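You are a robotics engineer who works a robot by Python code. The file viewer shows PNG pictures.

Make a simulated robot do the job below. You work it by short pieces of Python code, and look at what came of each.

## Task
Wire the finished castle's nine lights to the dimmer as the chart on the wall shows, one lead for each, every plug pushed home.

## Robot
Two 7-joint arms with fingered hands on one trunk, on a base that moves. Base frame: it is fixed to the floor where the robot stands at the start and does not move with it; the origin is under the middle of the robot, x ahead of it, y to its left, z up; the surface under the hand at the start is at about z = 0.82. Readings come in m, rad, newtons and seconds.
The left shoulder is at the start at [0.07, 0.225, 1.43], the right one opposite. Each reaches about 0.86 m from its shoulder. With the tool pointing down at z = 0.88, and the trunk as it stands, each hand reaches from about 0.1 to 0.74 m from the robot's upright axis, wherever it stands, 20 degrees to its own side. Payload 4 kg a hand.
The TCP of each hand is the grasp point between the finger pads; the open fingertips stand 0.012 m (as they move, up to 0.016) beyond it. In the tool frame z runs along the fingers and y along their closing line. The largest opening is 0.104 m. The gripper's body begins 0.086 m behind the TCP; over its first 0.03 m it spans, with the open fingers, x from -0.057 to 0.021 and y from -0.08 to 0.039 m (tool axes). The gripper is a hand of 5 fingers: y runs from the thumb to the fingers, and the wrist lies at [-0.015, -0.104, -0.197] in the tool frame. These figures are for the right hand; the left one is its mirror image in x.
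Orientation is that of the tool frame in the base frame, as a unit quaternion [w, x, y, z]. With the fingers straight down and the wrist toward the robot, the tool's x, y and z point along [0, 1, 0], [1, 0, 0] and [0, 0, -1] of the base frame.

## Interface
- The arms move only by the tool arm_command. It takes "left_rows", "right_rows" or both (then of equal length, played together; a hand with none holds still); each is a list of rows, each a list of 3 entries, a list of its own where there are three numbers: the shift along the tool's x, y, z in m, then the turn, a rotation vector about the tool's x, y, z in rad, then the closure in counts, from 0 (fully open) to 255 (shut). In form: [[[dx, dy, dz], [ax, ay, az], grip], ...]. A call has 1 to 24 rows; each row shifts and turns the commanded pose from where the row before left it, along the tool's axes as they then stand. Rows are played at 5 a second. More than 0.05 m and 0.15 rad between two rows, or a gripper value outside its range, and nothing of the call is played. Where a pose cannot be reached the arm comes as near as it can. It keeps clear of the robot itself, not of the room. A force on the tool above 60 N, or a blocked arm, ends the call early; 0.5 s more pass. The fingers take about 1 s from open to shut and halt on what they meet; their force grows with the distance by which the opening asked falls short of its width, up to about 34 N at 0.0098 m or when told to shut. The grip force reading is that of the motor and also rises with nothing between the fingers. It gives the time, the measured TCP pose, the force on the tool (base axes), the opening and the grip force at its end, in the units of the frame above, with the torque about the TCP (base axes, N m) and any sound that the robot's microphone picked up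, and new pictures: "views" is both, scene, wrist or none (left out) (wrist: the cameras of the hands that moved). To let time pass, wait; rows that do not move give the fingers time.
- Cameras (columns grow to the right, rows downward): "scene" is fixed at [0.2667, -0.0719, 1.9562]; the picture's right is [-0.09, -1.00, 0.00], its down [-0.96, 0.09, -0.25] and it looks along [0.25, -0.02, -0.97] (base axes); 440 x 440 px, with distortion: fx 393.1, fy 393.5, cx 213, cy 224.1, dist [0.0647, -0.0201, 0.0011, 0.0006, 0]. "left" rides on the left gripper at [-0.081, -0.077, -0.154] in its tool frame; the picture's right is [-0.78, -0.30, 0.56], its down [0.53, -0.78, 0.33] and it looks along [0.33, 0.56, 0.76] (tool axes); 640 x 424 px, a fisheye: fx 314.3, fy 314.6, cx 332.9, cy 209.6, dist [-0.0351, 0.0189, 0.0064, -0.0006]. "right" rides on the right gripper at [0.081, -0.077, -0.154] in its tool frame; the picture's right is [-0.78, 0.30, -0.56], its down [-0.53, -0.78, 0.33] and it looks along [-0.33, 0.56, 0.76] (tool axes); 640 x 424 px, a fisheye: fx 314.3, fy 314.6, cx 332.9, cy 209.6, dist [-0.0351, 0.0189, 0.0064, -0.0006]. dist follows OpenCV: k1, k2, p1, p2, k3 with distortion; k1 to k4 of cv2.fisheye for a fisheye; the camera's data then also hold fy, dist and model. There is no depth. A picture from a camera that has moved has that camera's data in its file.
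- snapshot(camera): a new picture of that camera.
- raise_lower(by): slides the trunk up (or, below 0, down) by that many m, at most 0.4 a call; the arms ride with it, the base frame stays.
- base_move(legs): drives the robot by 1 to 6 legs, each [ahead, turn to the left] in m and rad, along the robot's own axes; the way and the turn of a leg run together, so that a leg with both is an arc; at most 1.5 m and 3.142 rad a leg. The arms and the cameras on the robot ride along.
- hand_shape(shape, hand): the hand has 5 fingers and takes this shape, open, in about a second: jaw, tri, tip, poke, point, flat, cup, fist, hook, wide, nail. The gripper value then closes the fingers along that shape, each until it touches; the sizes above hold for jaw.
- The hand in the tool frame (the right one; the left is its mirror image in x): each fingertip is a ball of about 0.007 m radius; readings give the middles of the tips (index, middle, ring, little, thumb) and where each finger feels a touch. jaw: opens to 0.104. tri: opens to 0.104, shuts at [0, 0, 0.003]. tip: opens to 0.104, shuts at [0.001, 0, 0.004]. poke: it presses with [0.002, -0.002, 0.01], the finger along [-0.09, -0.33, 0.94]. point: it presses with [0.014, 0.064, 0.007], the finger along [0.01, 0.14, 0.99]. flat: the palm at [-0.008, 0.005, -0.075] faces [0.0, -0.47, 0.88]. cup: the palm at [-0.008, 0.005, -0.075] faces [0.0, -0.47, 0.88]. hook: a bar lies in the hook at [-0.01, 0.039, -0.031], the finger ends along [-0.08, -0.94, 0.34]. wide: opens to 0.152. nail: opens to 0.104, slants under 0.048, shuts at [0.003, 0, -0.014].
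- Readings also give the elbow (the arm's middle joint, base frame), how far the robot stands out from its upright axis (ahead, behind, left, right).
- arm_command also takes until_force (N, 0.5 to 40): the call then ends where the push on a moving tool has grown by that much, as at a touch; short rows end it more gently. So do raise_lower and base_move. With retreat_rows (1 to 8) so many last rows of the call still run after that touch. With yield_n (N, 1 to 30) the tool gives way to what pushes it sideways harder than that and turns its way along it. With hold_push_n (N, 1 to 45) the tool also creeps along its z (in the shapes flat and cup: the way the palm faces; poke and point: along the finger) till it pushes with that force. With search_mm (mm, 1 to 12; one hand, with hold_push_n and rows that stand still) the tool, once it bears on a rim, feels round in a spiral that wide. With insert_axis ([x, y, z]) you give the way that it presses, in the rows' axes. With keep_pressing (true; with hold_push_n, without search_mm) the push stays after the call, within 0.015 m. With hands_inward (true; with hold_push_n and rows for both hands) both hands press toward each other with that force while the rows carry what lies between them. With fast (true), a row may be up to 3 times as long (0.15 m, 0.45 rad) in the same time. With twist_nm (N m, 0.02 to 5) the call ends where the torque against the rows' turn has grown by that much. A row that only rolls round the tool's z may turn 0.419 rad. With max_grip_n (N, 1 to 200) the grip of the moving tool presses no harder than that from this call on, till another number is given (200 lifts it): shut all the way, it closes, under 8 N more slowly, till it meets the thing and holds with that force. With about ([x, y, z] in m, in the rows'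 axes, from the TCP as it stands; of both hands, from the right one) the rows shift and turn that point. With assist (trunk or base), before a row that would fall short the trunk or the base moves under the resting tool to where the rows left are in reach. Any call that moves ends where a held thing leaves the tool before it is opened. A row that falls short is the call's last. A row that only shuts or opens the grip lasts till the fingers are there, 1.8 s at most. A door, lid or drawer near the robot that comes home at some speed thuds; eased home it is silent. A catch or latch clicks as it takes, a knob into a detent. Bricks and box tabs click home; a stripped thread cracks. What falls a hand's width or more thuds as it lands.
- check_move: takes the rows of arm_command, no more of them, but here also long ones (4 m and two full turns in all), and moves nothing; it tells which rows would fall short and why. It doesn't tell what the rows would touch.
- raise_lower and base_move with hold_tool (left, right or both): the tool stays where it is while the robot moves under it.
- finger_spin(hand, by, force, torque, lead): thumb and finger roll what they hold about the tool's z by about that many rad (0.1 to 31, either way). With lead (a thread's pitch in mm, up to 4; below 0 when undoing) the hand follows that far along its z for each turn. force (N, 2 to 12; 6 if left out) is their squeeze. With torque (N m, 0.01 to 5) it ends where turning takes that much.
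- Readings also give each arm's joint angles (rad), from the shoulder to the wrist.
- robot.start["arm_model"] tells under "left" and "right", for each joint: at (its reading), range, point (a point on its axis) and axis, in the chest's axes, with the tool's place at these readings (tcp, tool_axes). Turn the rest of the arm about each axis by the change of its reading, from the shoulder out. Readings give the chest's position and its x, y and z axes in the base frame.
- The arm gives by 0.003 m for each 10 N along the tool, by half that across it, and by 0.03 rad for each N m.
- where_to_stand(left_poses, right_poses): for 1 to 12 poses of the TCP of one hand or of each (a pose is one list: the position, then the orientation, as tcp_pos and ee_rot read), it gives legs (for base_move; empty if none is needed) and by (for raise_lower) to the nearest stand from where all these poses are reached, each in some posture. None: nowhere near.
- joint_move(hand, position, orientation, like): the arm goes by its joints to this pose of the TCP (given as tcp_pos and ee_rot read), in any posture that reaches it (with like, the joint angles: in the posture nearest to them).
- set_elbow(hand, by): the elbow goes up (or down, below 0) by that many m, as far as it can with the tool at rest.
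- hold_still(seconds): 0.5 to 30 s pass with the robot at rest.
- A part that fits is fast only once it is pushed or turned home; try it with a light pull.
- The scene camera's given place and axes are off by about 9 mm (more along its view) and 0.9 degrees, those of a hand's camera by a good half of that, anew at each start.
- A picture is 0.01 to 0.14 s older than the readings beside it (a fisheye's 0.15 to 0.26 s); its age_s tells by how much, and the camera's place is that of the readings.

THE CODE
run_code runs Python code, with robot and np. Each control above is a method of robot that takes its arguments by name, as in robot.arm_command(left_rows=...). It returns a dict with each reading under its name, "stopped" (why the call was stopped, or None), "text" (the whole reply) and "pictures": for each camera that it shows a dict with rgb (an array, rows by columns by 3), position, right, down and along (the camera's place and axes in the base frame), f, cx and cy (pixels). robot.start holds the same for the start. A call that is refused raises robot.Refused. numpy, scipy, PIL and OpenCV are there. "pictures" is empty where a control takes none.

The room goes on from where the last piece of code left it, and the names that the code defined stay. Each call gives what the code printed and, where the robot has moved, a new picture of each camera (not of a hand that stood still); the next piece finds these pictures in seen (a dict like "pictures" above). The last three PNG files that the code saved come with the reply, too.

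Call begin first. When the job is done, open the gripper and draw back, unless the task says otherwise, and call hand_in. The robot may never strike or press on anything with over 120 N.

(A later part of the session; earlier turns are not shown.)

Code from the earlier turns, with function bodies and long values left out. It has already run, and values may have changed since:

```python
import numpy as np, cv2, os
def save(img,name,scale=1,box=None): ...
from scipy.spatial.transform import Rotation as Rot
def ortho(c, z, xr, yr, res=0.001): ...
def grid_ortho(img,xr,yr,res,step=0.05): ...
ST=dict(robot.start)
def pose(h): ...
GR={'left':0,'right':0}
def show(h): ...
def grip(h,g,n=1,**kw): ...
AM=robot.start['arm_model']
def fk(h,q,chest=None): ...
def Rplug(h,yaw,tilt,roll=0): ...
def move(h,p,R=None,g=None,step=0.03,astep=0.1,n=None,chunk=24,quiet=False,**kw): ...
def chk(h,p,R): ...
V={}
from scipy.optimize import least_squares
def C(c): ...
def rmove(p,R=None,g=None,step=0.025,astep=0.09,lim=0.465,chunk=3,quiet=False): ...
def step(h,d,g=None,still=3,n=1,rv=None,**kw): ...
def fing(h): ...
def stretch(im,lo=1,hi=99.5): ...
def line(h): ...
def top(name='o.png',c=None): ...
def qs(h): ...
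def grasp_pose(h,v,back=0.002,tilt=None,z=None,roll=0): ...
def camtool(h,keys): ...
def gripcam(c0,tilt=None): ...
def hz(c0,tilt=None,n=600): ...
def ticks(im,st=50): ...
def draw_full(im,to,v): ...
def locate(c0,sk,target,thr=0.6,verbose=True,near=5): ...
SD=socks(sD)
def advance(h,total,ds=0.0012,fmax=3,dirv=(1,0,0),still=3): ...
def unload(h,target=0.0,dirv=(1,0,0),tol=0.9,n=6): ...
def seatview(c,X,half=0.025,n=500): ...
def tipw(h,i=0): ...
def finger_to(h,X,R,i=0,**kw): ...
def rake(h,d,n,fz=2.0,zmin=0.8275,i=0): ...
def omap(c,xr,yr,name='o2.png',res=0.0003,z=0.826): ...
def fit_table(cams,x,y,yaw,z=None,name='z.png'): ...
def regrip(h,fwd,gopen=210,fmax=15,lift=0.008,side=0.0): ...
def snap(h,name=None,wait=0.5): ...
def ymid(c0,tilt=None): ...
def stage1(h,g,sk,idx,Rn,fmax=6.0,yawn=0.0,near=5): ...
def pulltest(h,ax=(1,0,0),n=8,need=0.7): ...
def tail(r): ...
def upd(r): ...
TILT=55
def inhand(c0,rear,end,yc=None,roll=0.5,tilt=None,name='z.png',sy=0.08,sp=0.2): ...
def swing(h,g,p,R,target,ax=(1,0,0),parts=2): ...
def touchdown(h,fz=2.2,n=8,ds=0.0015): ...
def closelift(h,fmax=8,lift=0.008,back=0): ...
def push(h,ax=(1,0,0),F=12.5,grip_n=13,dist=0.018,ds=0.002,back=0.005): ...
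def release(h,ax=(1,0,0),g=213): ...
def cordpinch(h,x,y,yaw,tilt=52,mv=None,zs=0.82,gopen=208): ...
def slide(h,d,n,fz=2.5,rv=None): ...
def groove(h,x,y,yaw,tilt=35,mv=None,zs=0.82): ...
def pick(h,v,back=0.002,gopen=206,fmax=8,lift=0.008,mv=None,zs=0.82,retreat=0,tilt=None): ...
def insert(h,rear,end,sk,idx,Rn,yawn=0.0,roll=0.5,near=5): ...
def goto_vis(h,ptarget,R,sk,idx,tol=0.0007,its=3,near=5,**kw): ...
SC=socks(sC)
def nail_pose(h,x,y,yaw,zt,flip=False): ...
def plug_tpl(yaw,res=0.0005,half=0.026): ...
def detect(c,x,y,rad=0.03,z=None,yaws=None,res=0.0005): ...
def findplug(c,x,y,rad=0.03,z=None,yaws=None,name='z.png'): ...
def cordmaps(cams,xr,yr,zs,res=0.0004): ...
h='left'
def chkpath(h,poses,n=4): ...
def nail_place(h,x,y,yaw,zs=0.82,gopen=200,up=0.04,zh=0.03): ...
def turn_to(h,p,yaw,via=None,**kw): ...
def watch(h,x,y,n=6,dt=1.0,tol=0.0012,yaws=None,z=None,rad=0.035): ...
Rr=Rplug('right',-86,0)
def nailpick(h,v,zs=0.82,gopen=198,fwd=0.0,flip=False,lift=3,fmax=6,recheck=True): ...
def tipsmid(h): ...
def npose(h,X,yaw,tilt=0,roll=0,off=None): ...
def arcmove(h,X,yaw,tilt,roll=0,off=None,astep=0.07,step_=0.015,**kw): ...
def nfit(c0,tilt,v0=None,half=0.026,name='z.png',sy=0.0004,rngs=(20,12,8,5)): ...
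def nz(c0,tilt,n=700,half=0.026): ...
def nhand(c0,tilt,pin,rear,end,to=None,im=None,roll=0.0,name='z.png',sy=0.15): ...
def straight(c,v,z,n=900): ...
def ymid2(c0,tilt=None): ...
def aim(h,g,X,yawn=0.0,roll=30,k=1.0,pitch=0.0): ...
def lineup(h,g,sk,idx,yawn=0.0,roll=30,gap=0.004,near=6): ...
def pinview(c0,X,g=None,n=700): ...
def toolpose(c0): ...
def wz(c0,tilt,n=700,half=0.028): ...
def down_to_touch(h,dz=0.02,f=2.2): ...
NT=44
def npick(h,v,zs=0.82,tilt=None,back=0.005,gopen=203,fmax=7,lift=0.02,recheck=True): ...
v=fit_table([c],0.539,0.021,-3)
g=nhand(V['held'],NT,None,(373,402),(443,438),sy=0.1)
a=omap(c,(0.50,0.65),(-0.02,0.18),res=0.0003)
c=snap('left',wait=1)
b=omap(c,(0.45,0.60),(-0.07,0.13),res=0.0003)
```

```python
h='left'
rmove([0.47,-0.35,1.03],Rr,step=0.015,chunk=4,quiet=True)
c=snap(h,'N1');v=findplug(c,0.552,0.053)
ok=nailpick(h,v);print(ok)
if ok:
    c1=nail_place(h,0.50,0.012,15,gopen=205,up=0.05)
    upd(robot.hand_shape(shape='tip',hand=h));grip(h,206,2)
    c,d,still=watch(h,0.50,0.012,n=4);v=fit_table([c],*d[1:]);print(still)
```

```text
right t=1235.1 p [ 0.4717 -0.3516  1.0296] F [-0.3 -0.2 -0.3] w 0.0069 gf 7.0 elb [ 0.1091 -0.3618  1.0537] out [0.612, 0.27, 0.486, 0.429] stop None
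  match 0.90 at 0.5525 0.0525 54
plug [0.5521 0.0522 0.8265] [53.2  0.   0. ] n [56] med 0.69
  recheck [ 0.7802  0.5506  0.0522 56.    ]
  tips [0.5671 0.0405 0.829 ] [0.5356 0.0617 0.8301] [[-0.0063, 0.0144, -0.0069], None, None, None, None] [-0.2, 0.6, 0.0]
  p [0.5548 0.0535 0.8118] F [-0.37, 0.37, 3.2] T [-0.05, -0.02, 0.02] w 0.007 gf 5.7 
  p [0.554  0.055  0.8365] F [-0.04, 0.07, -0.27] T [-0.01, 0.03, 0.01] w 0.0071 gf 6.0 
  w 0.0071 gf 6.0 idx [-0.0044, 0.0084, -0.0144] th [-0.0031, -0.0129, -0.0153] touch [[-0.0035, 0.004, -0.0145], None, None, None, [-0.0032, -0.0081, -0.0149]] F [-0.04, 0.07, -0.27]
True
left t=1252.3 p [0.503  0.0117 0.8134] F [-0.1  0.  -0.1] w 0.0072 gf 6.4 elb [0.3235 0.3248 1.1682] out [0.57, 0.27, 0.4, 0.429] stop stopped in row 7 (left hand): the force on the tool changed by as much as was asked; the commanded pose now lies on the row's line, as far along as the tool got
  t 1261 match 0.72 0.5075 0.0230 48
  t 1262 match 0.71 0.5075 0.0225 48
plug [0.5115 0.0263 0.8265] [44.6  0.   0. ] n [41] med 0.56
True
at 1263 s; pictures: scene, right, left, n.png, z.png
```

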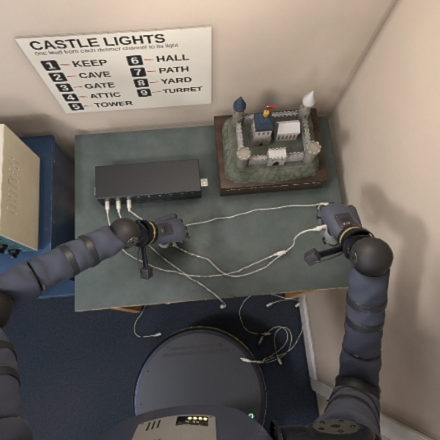

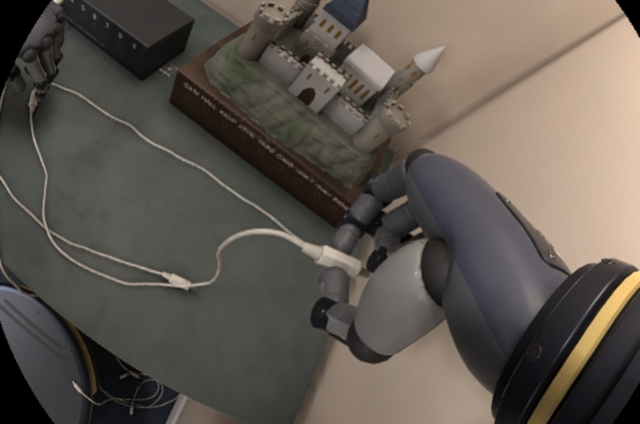

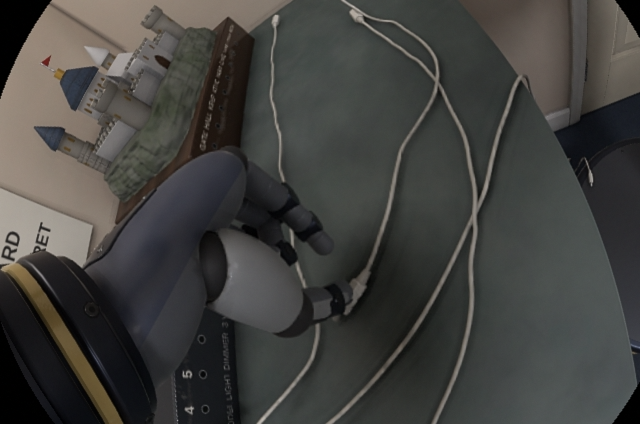

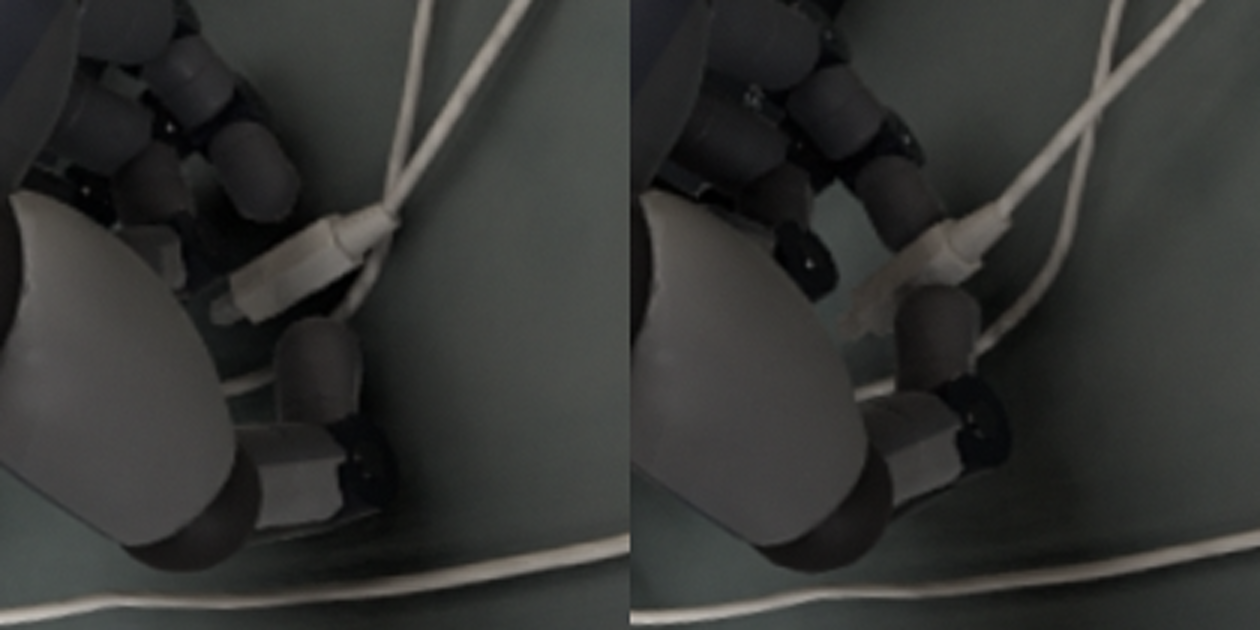

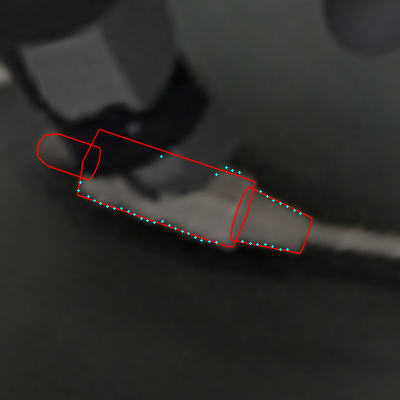

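```python
def tippick(h,v,back=0.003,zs=0.82,**kw):
    p,R=grasp_pose(h,v,back,None,z=zs+0.05)
    t=chk(h,p,R)
    if 'short' in t: print(t)
    move(h,p,R,g=206,step=0.02,astep=0.12,quiet=True)
    if ST['short'] or ST['stopped']: show(h);return False
    c=snap(h,'N1');v=fit_table([c],v[0],v[1],np.degrees(v[3]),name='f.png');tippick.v=v
    return pick(h,v,back=back,zs=zs,**kw)
print(tippick(h,v))
```

```text
plug [0.5116 0.028  0.8265] [45.3  0.   0. ] n [28] med 0.6
left t=1270.8 p [0.5061 0.0232 0.8775] F [-1.1  0.6  0.2] w 0.0194 gf 0.1 elb [0.2824 0.2784 1.1037] out [0.53, 0.27, 0.343, 0.429] stop None
  p [0.506  0.024  0.8316] F [-0.06, 0.32, -0.03] T [0.0, 0.02, -0.01] w 0.0194 gf 0.1 
  p [0.5077 0.0257 0.8296] F [-0.43, 0.25, 0.27] T [0.0, -0.02, 0.02] w 0.0194 gf 0.1 
  p [0.5077 0.0245 0.8299] F [0.14, 0.29, 0.92] T [0.0, -0.04, 0.01] w 0.0201 gf 0.1 
  p [0.5077 0.0237 0.8288] F [-0.2, 0.09, 4.0] T [0.01, -0.01, 0.06] w 0.0186 gf 0.1 
  tips [0.5227 0.0126 0.8267] [0.4973 0.0387 0.8276] [[-0.0026, 0.0202, 0.013], None, None, None, [-0.0019, -0.0224, 0.013]]
  p [0.5073 0.0232 0.8297] F [0.89, -0.79, 4.52] T [-0.05, -0.06, -0.03] w 0.0169 gf 7.6 
  p [0.5063 0.0231 0.8356] F [-0.24, 0.16, -0.01] T [0.02, -0.03, 0.0] w 0.0158 gf 3.4 
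  w 0.0158 gf 3.4 idx [-0.0015, 0.0133, 0.0034] th [-0.0001, -0.011, 0.0017] touch [[-0.0001, 0.0059, 0.0024], None, None, None, [-0.0008, -0.0041, 0.0017]] F [-0.24, 0.16, -0.01]
True
at 1283 s; pictures: scene, left, f.png, z.png
```

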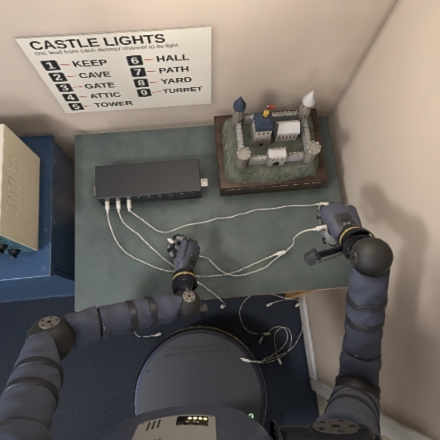

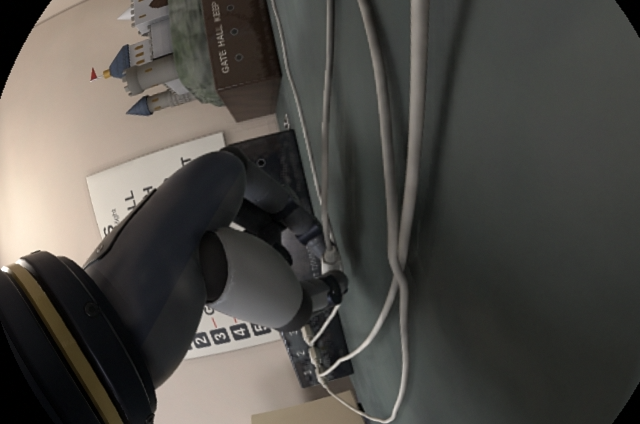

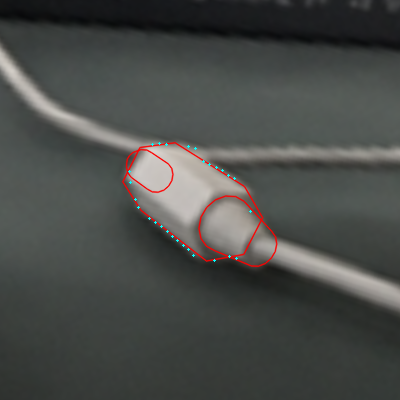

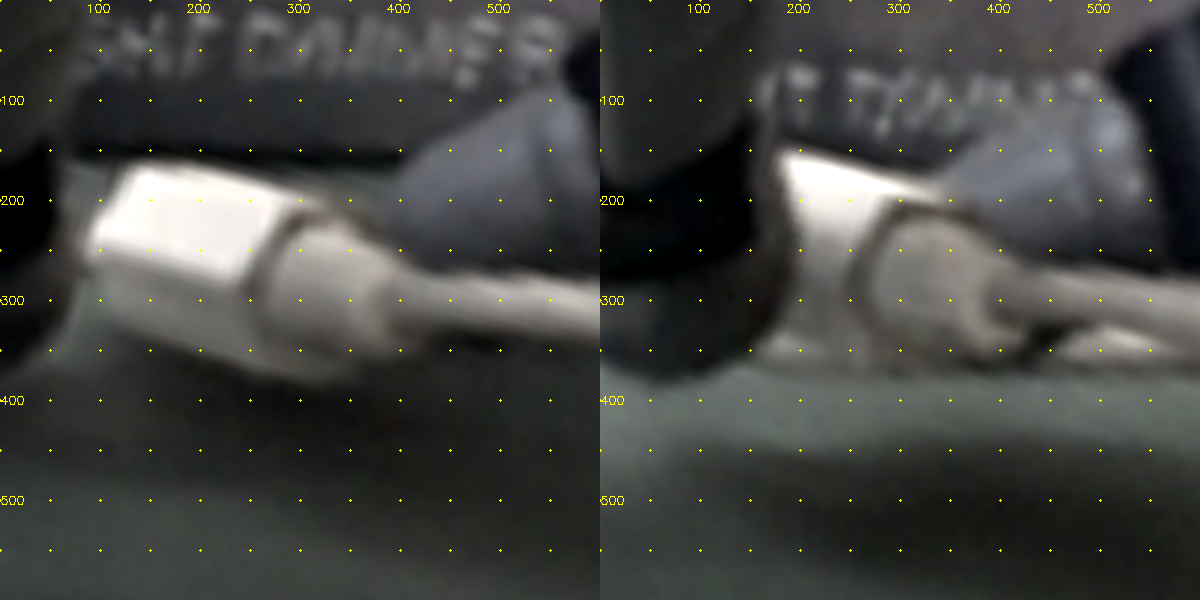

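```python
g=inhand(V['held'],(328,282),(400,312),name=None,sy=0.12)
def stage0(h,sk,idx,yawn=0.0,roll=5,back=0.045,up=0.012):
    ax=np.array([np.cos(yawn),np.sin(yawn),0]);R=Rplug(h,np.degrees(yawn),TILT,roll)
    p0,R0=pose(h)
    if p0[2]<0.85: move(h,[p0[0],p0[1],0.855],step=0.008,quiet=True)
    if not ST['stopped']: move(h,sk[idx]-ax*back+[0,0,up],R,step=0.015,astep=0.09)
    c=snap(h,'held');fing(h);save(ticks(hz(c)[0]),'z.png')
stage0(h,SD,3)
```

```text
centre [ 5.5 -1.2 -1.1] yaw,pitch [-2.6  3. ] pin [26.8 -2.2  0.1] axis above tips 0.9, centre ahead of tips 4.0
left t=1289.5 p [0.5963 0.1097 0.8731] F [ 0.5  0.3 -0.8] w 0.0129 gf 3.2 elb [0.2947 0.4065 1.191 ] out [0.611, 0.27, 0.48, 0.428] stop None
  w 0.0129 gf 3.3 idx [-0.0012, 0.0134, 0.0044] th [-0.001, -0.01, 0.0022] touch [[-0.0006, 0.0086, 0.0028], None, None, None, [-0.0012, -0.0039, 0.0028]] F [-0.38, -0.37, 0.0]
at 1291 s; pictures: scene, left, z.png
```

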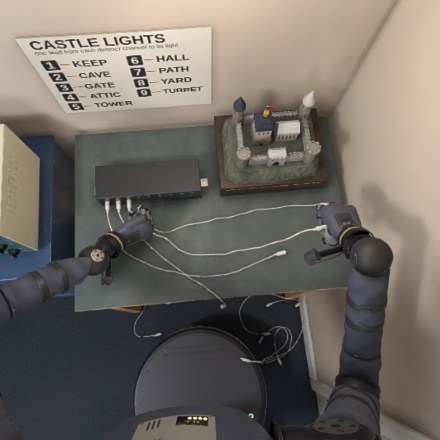

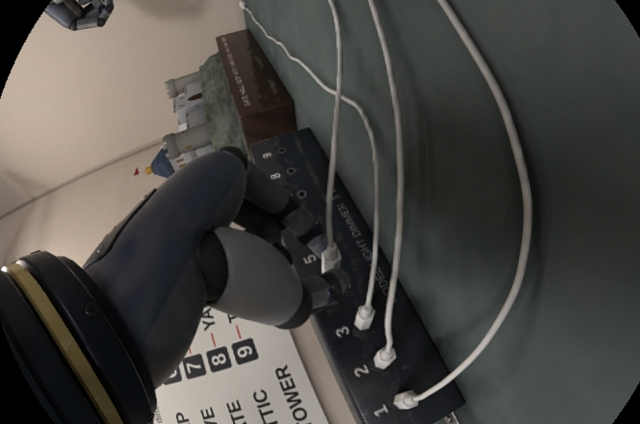

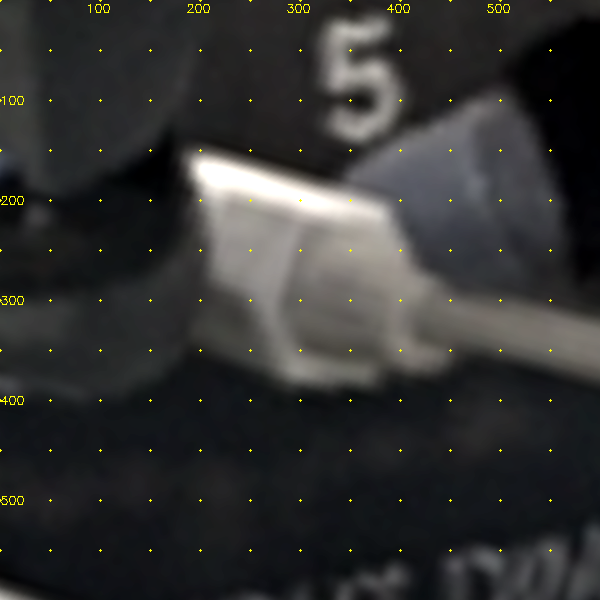

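```python
g=inhand(V['held'],(342,294),(427,328),name='f.png',sy=0.12,roll=0)
res=stage1(h,g,SD,3,Rplug(h,0,TILT,6),fmax=2.8,near=6)
```

```text
centre [ 6.7 -1.9 -1.7] yaw,pitch [1.6 4.4] pin [27.9 -1.3 -0.1] axis above tips 0.7, centre ahead of tips 4.7
  rings [(8, 0.78)] shift [ 0.1279  0.1493 -0.1156] res 0.1
  err mm [1.4182 1.4692 1.7863]
  rings [(8, 0.69), (9, 0.68)] shift [ 0.0503 -0.0662  0.3659] res 0.4
  err mm [ 0.8186  0.1433 -0.29  ]
  p [0.61   0.1121 0.863 ] F [-0.11, -0.05, -0.16] T [-0.04, -0.01, 0.0] w 0.0129 gf 4.2 
  p [0.6107 0.1118 0.8633] F [-0.17, 0.24, -0.28] T [-0.04, 0.03, -0.02] w 0.0129 gf 3.0 
  p [0.6138 0.112  0.8632] F [0.29, 0.09, 0.33] T [0.0, 0.03, -0.03] w 0.0129 gf 3.3 
  p [0.6155 0.1112 0.8642] F [-0.35, 0.17, -0.37] T [0.0, 0.02, 0.02] w 0.0129 gf 4.2 
  p [0.616  0.1118 0.864 ] F [-0.72, -0.16, -0.01] T [-0.01, -0.03, 0.0] w 0.0129 gf 3.9 
  p [0.618  0.1102 0.8635] F [-1.79, -0.38, -0.17] T [-0.01, 0.02, -0.01] w 0.013 gf 3.8 
  p [0.6185 0.11   0.8638] F [-2.39, -0.43, 0.17] T [0.0, 0.03, -0.01] w 0.0117 gf 5.9 
  p [0.6201 0.1116 0.8631] F [-2.69, -0.57, -0.05] T [0.05, -0.01, -0.05] w 0.013 gf 7.6 
  p [0.6205 0.1115 0.8628] F [-3.73, -0.31, 0.07] T [0.0, 0.0, -0.02] w 0.0131 gf 7.9 
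  rings [(7, 0.81), (8, 0.81), (9, 0.67)] shift [-0.6085 -0.356  -0.9574] res 0.3
force TCP past first-touch position (mm) [ 7.8749 -0.3661  0.3268]
at 1310 s; pictures: scene, left, f.png, z.png
```

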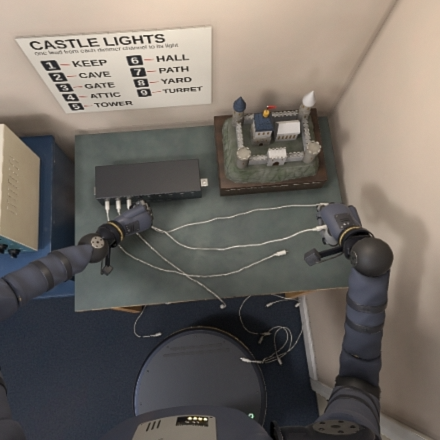

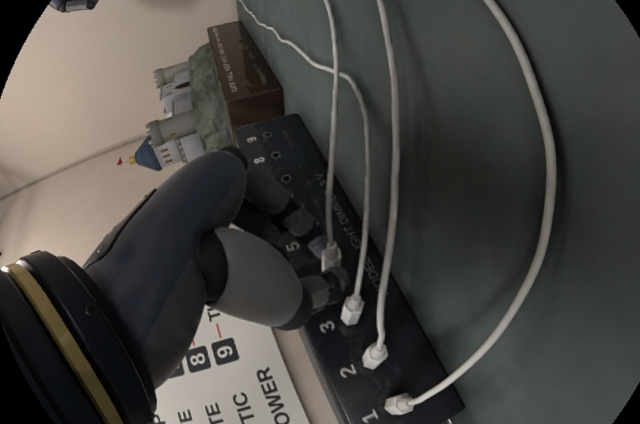

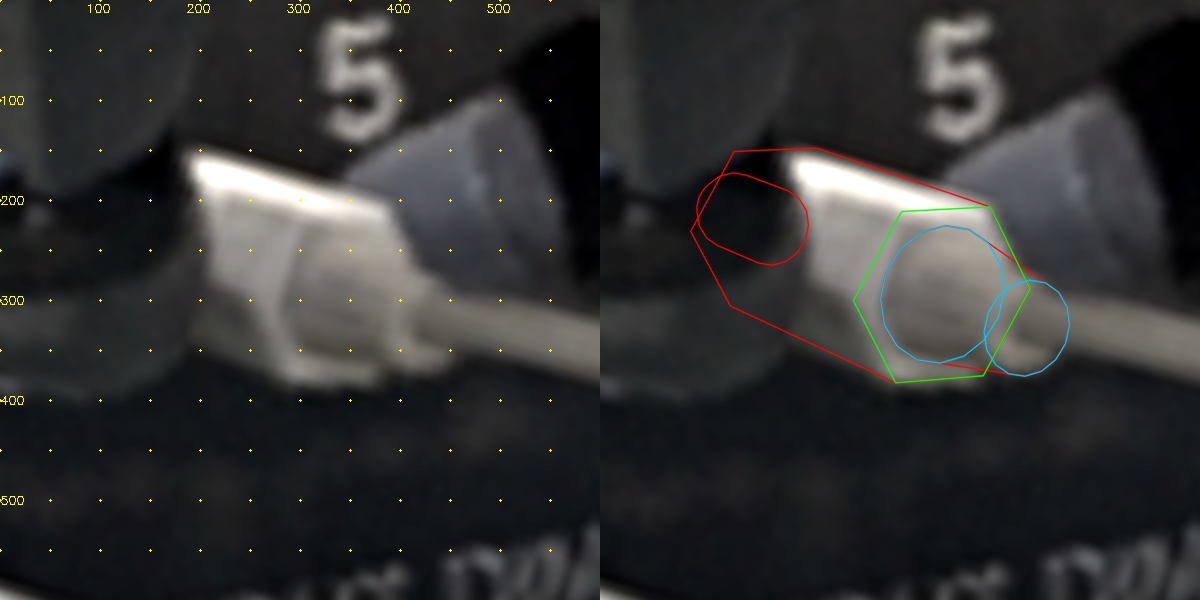

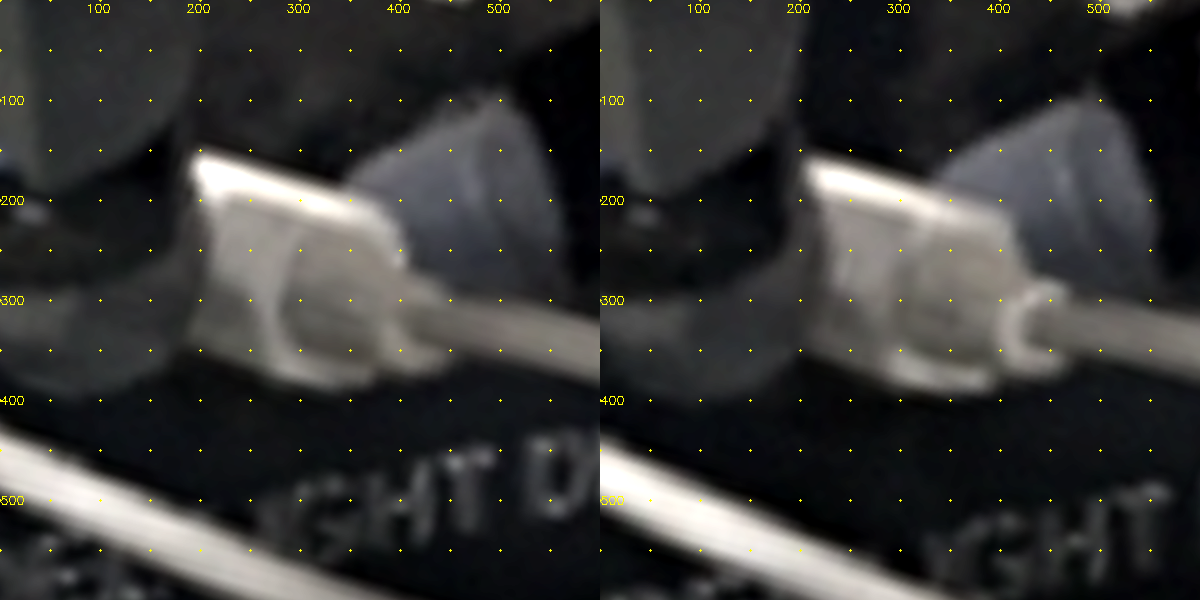

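```python
step(h,[-0.001,0,-0.0005],still=2)
grip(h,255,3,max_grip_n=20);line(h);fing(h)
c=snap(h,'s6',wait=0);z0=ticks(hz(c)[0])
ok=push(h,F=13,grip_n=20,dist=0.016);print(ok);fing(h)
c=snap(h,'s7',wait=0);p,Rm=locate(c,SD,3);print((p-SD[3])*1000)
save(np.hstack([z0,ticks(hz(c)[0])]),'a.png')
```

```text
p [0.6209 0.1114 0.8636] F [-2.56, -0.09, 0.33] T [-0.01, 0.02, 0.0] w 0.0112 gf 20.2 
  w 0.0112 gf 20.2 idx [-0.0016, 0.0117, 0.0042] th [-0.0014, -0.0085, 0.0009] touch [[-0.0018, 0.0087, 0.003], None, None, None, [-0.0014, -0.0044, 0.0024]] F [-2.56, -0.09, 0.33]
!! heard: snap
left t=1317.4 p [0.6278 0.11   0.8627] F [-9.  -0.2  1.1] w 0.0109 gf 19.9 elb [0.3144 0.3839 1.1952] out [0.641, 0.27, 0.458, 0.429] stop None
  p [0.6279 0.1101 0.8627] F [-9.14, 0.31, 1.88] T [-0.04, 0.01, -0.05] w 0.0109 gf 20.0 
True
  w 0.0109 gf 20.0 idx [-0.0014, 0.0112, 0.0034] th [-0.0022, -0.0098, 0.0021] touch [[-0.0012, 0.0089, 0.0041], None, None, None, [-0.002, -0.004, 0.0026]] F [-9.14, 0.31, 1.88]
  rings [(7, 0.79), (8, 0.78), (9, 0.74)] shift [-0.1487 -0.3996  0.0002] res 0.6
[-12.6101  -0.3127   1.813 ]
at 1319 s; pictures: scene, left, a.png
```

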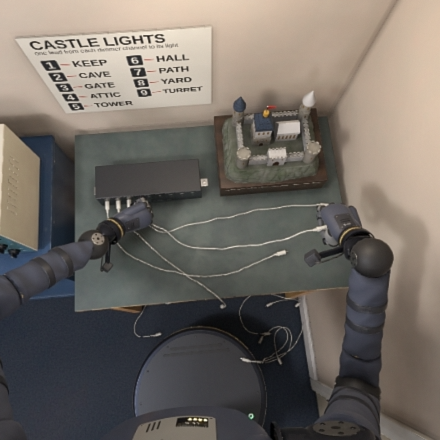

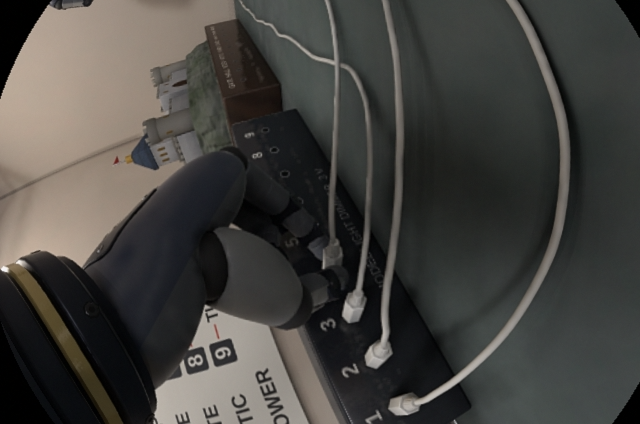

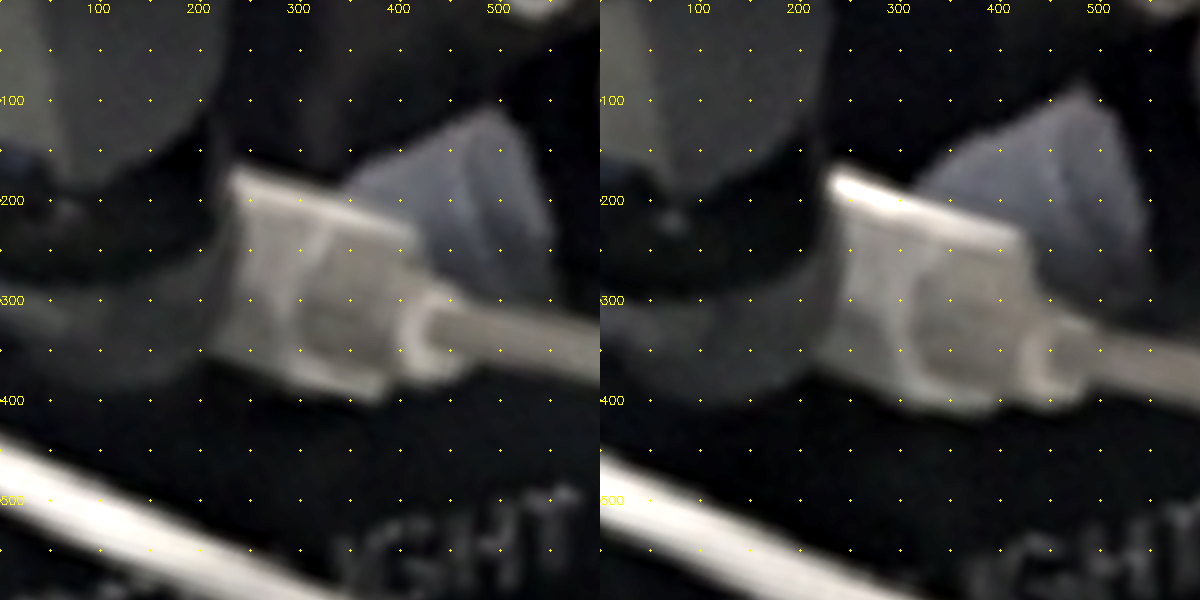

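```python
pl=release(h,g=214);print('pull',pl)
move(h,[0.54,0.12,0.96],Rplug(h,0,45),g=200,quiet=True)
def P7(p,R): 
    q=Rot.from_matrix(R).as_quat();return list(map(float,p))+[float(q[3]),float(q[0]),float(q[1]),float(q[2])]
Rn=Rplug('left',0,55,6)
for name,ps in (('ATTIC',[SC[3]]),('CAVE',[SC[5]]),('PATH',[SC[8]]),('all',[SC[8],SD[4]])):
    r=robot.where_to_stand(left_poses=[P7(X+[-0.012,0,0],Rn) for X in ps]+[P7([0.48,ps[0][1]+0.05,0.83],Rplug('left',0,55))])
    print(name,r['text'][:300])
print(AM['right']['range']);print(ST['chest position'],ST['chest axes']);print([k for k in ST.keys()])
```

```text
p [0.6261 0.1094 0.8629] F [-5.3, -0.28, 0.68] T [-0.01, 0.0, 0.0] w 0.0104 gf 20.0 
  p [0.6257 0.1092 0.8629] F [-2.14, -0.41, -0.44] T [-0.01, 0.0, -0.03] w 0.0116 gf 9.7 
  p [0.6252 0.1118 0.8627] F [2.52, -0.96, -0.34] T [-0.02, -0.01, -0.01] w 0.011 gf 20.0 
  p [0.6235 0.1118 0.8623] F [1.23, 0.01, 0.51] T [-0.01, 0.02, -0.01] w 0.0154 gf 0.0 
left t=1329.8 p [0.6198 0.1122 0.8924] F [ 0.  -0.4  0. ] w 0.0188 gf 0.1 elb [0.3244 0.3972 1.2246] out [0.636, 0.27, 0.475, 0.429] stop None
pull 2.52
ATTIC legs: [[0.0, -0.785], [0.1061, 0.0], [0.0, 0.785]]
by: -0.1
CAVE legs: [[0.0, -0.464], [0.1677, 0.0], [0.0, 0.464]]
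by: -0.1
PATH legs: [[0.0, -0.464], [0.1677, 0.0], [0.0, 0.202]]
by: -0.2
all legs: [[0.0, -0.785], [0.2121, 0.0], [0.0, 0.785]]
by: -0.1
[[-1.15192, 2.96706], [-0.40143, 2.56563], [-2.56563, 2.56563], [0.03491, 2.51327], [-2.86234, 2.86234], [-2.00713, 2.00713], [-3.00197, 3.00197]]
[0.0005, 0.0001, 1.3512] [[1.0, 0.0, -0.0005], [0.0, 1.0, 0.0], [0.0005, 0.0, 1.0]]
['stopped', 'text', 'clock', 'left_tcp_pos', 'left_ee_rot', 'left_wrist_force', 'left_torque', 'left_grip_width', 'left_grasp_force', 'left_shape', 'left_fingertips', 'left_joint angles', 'left_elbow', 'right_tcp_pos', 'right_ee_rot', 'right_wrist_force', 'right_torque', 'right_grip_width', 'right_grasp_force', 'right_shape', 'right_fingertips', 'right_joint angles', 'right_elbow', 'trunk travel left (down, up)', 'robot x, y, heading', 'stands out', 'chest position', 'chest axes', 'pictures', 'arm_model', "left joints allow a turn about the tool's z of", "right joints allow a turn about the tool's z of", 'stopped in row 13 (left hand)', 'stopped in row 4 (left hand)', 'heard', 'stopped in row 11 (left hand)', 'stopped in row 10 (left hand)', 'stopped in row 6 (left hand)', 'stopped in row 2 (left hand)', 'stopped in row 17 (left hand)', 'stopped in row 12 (left hand)', 'left hand out of reach, approached as far as the arm can', 'short', 'stopped in row 8 (left hand)', 'a touch in row 10; it went on from row 11', 'stopped in row 1 (left hand)', 'stopped in row 7 (left hand)', 'stopped in row 8 (right hand)', 'right hand out of reach, approached as far as the arm can', 'stopped in row 3 (left hand)', 'stopped in row 9 (left hand)', 'right_touch']
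at 1333 s; pictures: scene, left
```

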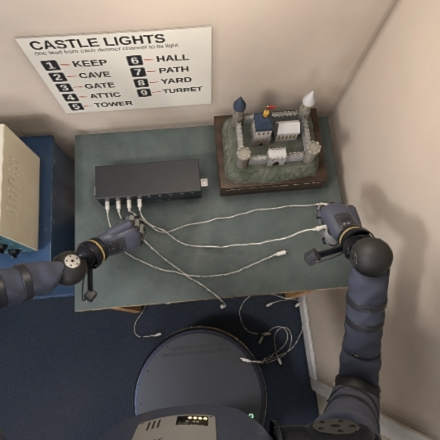

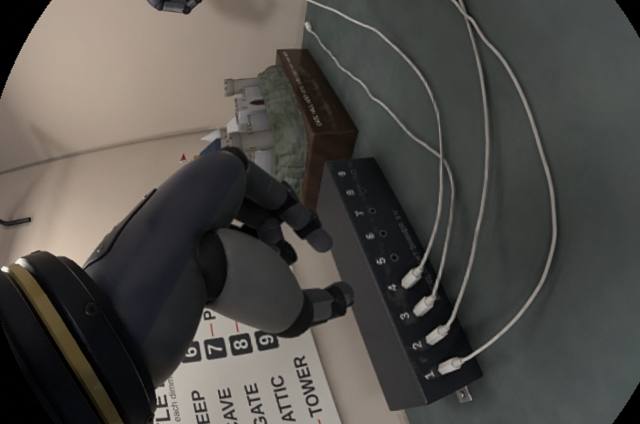

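```python
def chest(x=0,y=0,th=0,z=1.35): return np.array([x,y,z]),Rot.from_euler('z',np.radians(th)).as_matrix()
def ik(h,p,R,ch,q0=None,pref=None,w=0.002):
    rg=np.array(AM[h]['range']);q0=np.array(ST[h+'_joint angles'] if q0 is None else q0,float);q0=np.clip(q0,rg[:,0]+0.06,rg[:,1]-0.06)
    def res(q):
        pp,RR,pts=fk(h,q,ch)
        return np.r_[(pp-p)*100,Rot.from_matrix(R.T@RR).as_rotvec()*30,(q-q0)*w*10,[] if pref is None else pref(pts)]
    so=least_squares(res,q0,bounds=(rg[:,0]+0.04,rg[:,1]-0.04),max_nfev=60)
    pp,RR,pts=fk(h,so.x,ch)
    return so.x,np.linalg.norm(pp-p)+np.linalg.norm(Rot.from_matrix(R.T@RR).as_rotvec())*0.2,pts
np.set_printoptions(precision=3,suppress=True,linewidth=170)
for (x,y,th,z) in [(0,0,-35,1.27),(0,0,-45,1.2),(0.04,-0.02,-35,1.25),(0.05,-0.03,-40,1.2),(0.06,-0.06,-35,1.25)]:
    ch=chest(x,y,th,z);out=[]
    for X,yaw in ((SC[8],0),(SC[5],0),(SD[4],0),(np.array([0.5,-0.25,0.83]),-40),(np.array([0.5,-0.25,0.83]),30),(np.array([0.5,0.0,0.83]),40)):
        q,e,pts=ik('left',X+[-0.012,0,0],Rplug('left',yaw,55,5),ch);out.append('%.3f(e%.2f w%.2f)'%(e,q[3],q[5]))
    print((x,y,th,z),out)
for z in (1.35,1.25,1.15):
  for th in (0,20):
    for (tl,rl) in ((55,5),(55,25),(45,25)):
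        out=[]
        for X in (SC[0],SC[3],SC[5],SC[8]):
            q,e,pts=ik('right',X+[-0.012,0,0],Rplug('right',0,tl,rl),chest(0,0,th,z),pref=lambda pts:[max(0,-0.33-pts[3][1])*0.5]);out.append('%.3f ey%.2f wy%.2f w%.2f'%(e,pts[3][1],pts[5][1],q[5]))
        print(z,th,tl,rl,out)
```

```text
(0, 0, -35, 1.27) ['0.000(e0.78 w-0.65)', '0.000(e1.26 w-0.81)', '0.000(e1.92 w-0.61)', '0.000(e1.71 w-0.42)', '0.000(e1.42 w-1.63)', '0.000(e2.03 w-1.81)']
(0, 0, -45, 1.2) ['0.000(e1.26 w-0.87)', '0.000(e1.62 w-0.96)', '0.000(e2.14 w-0.48)', '0.000(e2.02 w-0.54)', '0.000(e1.76 w-1.80)', '0.000(e2.33 w-1.97)']
(0.04, -0.02, -35, 1.25) ['0.000(e1.12 w-0.86)', '0.000(e1.50 w-0.97)', '0.000(e2.08 w-0.65)', '0.000(e1.89 w-0.56)', '0.000(e1.60 w-1.78)', '0.000(e2.17 w-1.94)']
(0.05, -0.03, -40, 1.2) ['0.000(e1.42 w-1.01)', '0.000(e1.75 w-1.10)', '0.000(e2.24 w-0.52)', '0.000(e2.12 w-0.67)', '0.000(e1.84 w-1.94)', '0.000(e2.39 w-1.97)']
(0.06, -0.06, -35, 1.25) ['0.000(e1.35 w-0.98)', '0.000(e1.68 w-1.06)', '0.000(e2.10 w-0.62)', '0.000(e2.01 w-0.61)', '0.000(e1.75 w-1.88)', '0.000(e2.25 w-1.97)']
1.35 0 55 5 ['0.000 ey-0.34 wy-0.25 w-0.51', '0.000 ey-0.39 wy-0.34 w-0.56', '0.000 ey-0.40 wy-0.41 w-0.68', '0.000 ey-0.39 wy-0.50 w-1.00']
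1.35 0 55 25 ['0.000 ey-0.33 wy-0.20 w-0.64', '0.000 ey-0.36 wy-0.29 w-0.66', '0.000 ey-0.40 wy-0.35 w-0.61', '0.000 ey-0.43 wy-0.45 w-0.62']
1.35 0 45 25 ['0.000 ey-0.32 wy-0.19 w-0.82', '0.000 ey-0.36 wy-0.28 w-0.84', '0.000 ey-0.39 wy-0.34 w-0.82', '0.000 ey-0.42 wy-0.44 w-0.80']
1.35 20 55 5 ['0.000 ey-0.37 wy-0.25 w-0.37', '0.000 ey-0.45 wy-0.34 w0.18', '0.000 ey-0.44 wy-0.41 w0.45', '0.000 ey-0.46 wy-0.50 w0.67']
1.35 20 55 25 ['0.000 ey-0.36 wy-0.20 w-0.60', '0.000 ey-0.40 wy-0.29 w-0.53', '0.000 ey-0.40 wy-0.35 w-0.59', '0.000 ey-0.48 wy-0.45 w0.20']
1.35 20 45 25 ['0.000 ey-0.35 wy-0.19 w-0.81', '0.000 ey-0.39 wy-0.28 w-0.75', '0.000 ey-0.42 wy-0.34 w-0.64', '0.000 ey-0.41 wy-0.44 w-0.81']
1.25 0 55 5 ['0.000 ey-0.38 wy-0.25 w-0.67', '0.000 ey-0.43 wy-0.34 w-0.63', '0.000 ey-0.42 wy-0.41 w-0.82', '0.000 ey-0.44 wy-0.50 w-0.96']
1.25 0 55 25 ['0.000 ey-0.35 wy-0.20 w-0.92', '0.000 ey-0.40 wy-0.29 w-0.85', '0.000 ey-0.43 wy-0.35 w-0.80', '0.000 ey-0.47 wy-0.45 w-0.77']
1.25 0 45 25 ['0.000 ey-0.33 wy-0.19 w-1.13', '0.000 ey-0.38 wy-0.28 w-1.09', '0.000 ey-0.41 wy-0.34 w-1.05', '0.000 ey-0.43 wy-0.44 w-1.05']
1.25 20 55 5 ['0.000 ey-0.38 wy-0.25 w-0.65', '0.000 ey-0.41 wy-0.34 w-0.67', '0.000 ey-0.49 wy-0.41 w0.25', '0.000 ey-0.44 wy-0.50 w-0.93']
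1.25 20 55 25 ['0.000 ey-0.38 wy-0.20 w-0.88', '0.000 ey-0.39 wy-0.29 w-0.89', '0.000 ey-0.37 wy-0.35 w-0.99', '0.000 ey-0.39 wy-0.45 w-1.04']
1.25 20 45 25 ['0.000 ey-0.35 wy-0.19 w-1.13', '0.000 ey-0.40 wy-0.28 w-1.03', '0.000 ey-0.38 wy-0.34 w-1.16', '0.000 ey-0.38 wy-0.44 w-1.24']
1.15 0 55 5 ['0.000 ey-0.36 wy-0.25 w-1.01', '0.000 ey-0.44 wy-0.34 w-0.87', '0.000 ey-0.46 wy-0.41 w-0.90', '0.000 ey-0.48 wy-0.50 w-0.99']
1.15 0 55 25 ['0.000 ey-0.35 wy-0.20 w-1.22', '0.000 ey-0.43 wy-0.29 w-1.06', '0.000 ey-0.47 wy-0.35 w-0.96', '0.000 ey-0.49 wy-0.45 w-0.94']
1.15 0 45 25 ['0.000 ey-0.34 wy-0.19 w-1.37', '0.000 ey-0.34 wy-0.28 w-1.46', '0.000 ey-0.43 wy-0.34 w-1.25', '0.000 ey-0.47 wy-0.44 w-1.20']
1.15 20 55 5 ['0.000 ey-0.33 wy-0.25 w-1.10', '0.000 ey-0.33 wy-0.34 w-1.25', '0.000 ey-0.34 wy-0.41 w-1.36', '0.000 ey-0.39 wy-0.50 w-1.38']
1.15 20 55 25 ['0.000 ey-0.37 wy-0.20 w-1.19', '0.000 ey-0.34 wy-0.29 w-1.32', '0.000 ey-0.39 wy-0.35 w-1.24', '0.000 ey-0.38 wy-0.45 w-1.39']
1.15 20 45 25 ['0.000 ey-0.39 wy-0.19 w-1.29', '0.000 ey-0.34 wy-0.28 w-1.52', '0.000 ey-0.38 wy-0.34 w-1.43', '0.000 ey-0.39 wy-0.44 w-1.49']
at 1333 s; pictures: none, as the robot has not moved
```

```python
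np.set_printoptions(precision=4,suppress=True,linewidth=170)
cs=snap('scene');cr=qs('right')
xr=(-0.05,0.55);yr=(-0.55,0.35)
a=grid_ortho(ortho(C(cs),0.005,xr,yr,0.0008),xr,yr,0.0008);b=grid_ortho(ortho(C(cr),0.005,xr,yr,0.0008),xr,yr,0.0008)
save(np.vstack([stretch(a),stretch(b)]),'a.png');print(ST['trunk travel left (down, up)'],ST['robot x, y, heading'])
```

```text
[-0.847, 0.093] [-0.0006, -0.0027, 0.003]
at 1337 s; pictures: scene, a.png
```

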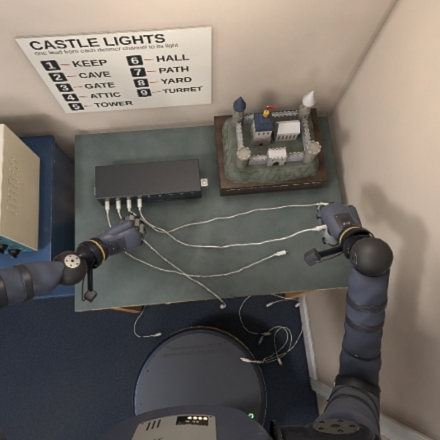

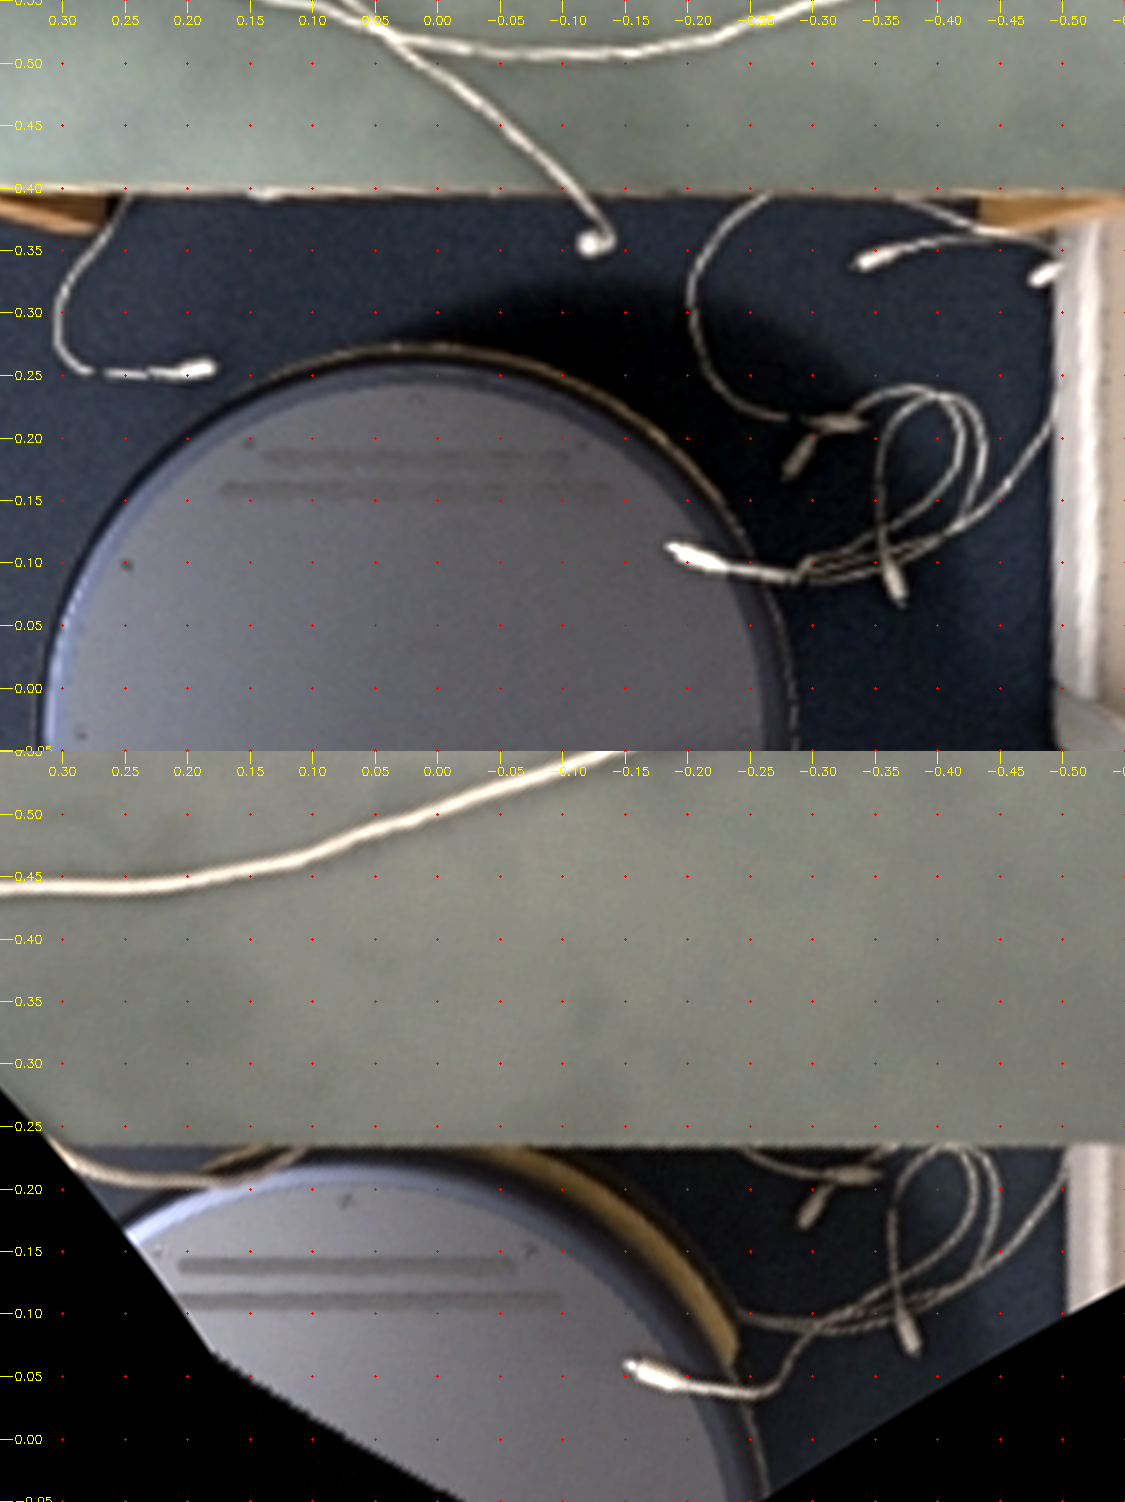

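```python
h='right'
p,R=nail_pose(h,0.50,-0.36,-40,0.90)
rmove(p,R,step=0.015,chunk=4,quiet=True)
p,R=nail_pose(h,0.50,-0.36,-35,0.85)
rmove(p,R,step=0.015,chunk=4,quiet=True)
c1=nail_place(h,0.50,-0.36,-35,gopen=203,up=0.06)
p,R=nail_pose(h,0.54,-0.38,-85,0.92)
rmove(p,R,step=0.02,chunk=4,quiet=True)
c=snap(h,'N1');omap(c,(0.38,0.68),(-0.52,-0.15),res=0.0004);top();
```

```text
lowered elbow [0.1494, -0.3184, 1.0451]
right t=1344.5 p [ 0.5024 -0.3613  0.8857] F [ 0.  -0.4 -0.1] w 0.0069 gf 7.4 elb [ 0.1603 -0.3306  1.0516] out [0.565, 0.27, 0.53, 0.512] stop None
right t=1345.9 p [ 0.5022 -0.3608  0.8341] F [-0.1  0.8  0.2] w 0.0069 gf 6.8 elb [ 0.174  -0.328   1.0563] out [0.567, 0.27, 0.53, 0.519] stop None
right t=1349.2 p [ 0.5035 -0.362   0.8138] F [ 0.2 -0.4  0.9] w 0.0071 gf 6.5 elb [ 0.1756 -0.3283  1.0591] out [0.568, 0.27, 0.53, 0.519] stop stopped in row 8 (right hand): the force on the tool changed by as much as was asked; the commanded pose now lies on the row's line, as far along as the tool got
right t=1357.6 p [ 0.5405 -0.382   0.9044] F [-0.3  0.8 -0.4] w 0.022 gf 0.0 elb [ 0.1519 -0.3012  1.04  ] out [0.6, 0.27, 0.53, 0.455] stop None
at 1360 s; pictures: scene, right, o2.png, o.png
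```

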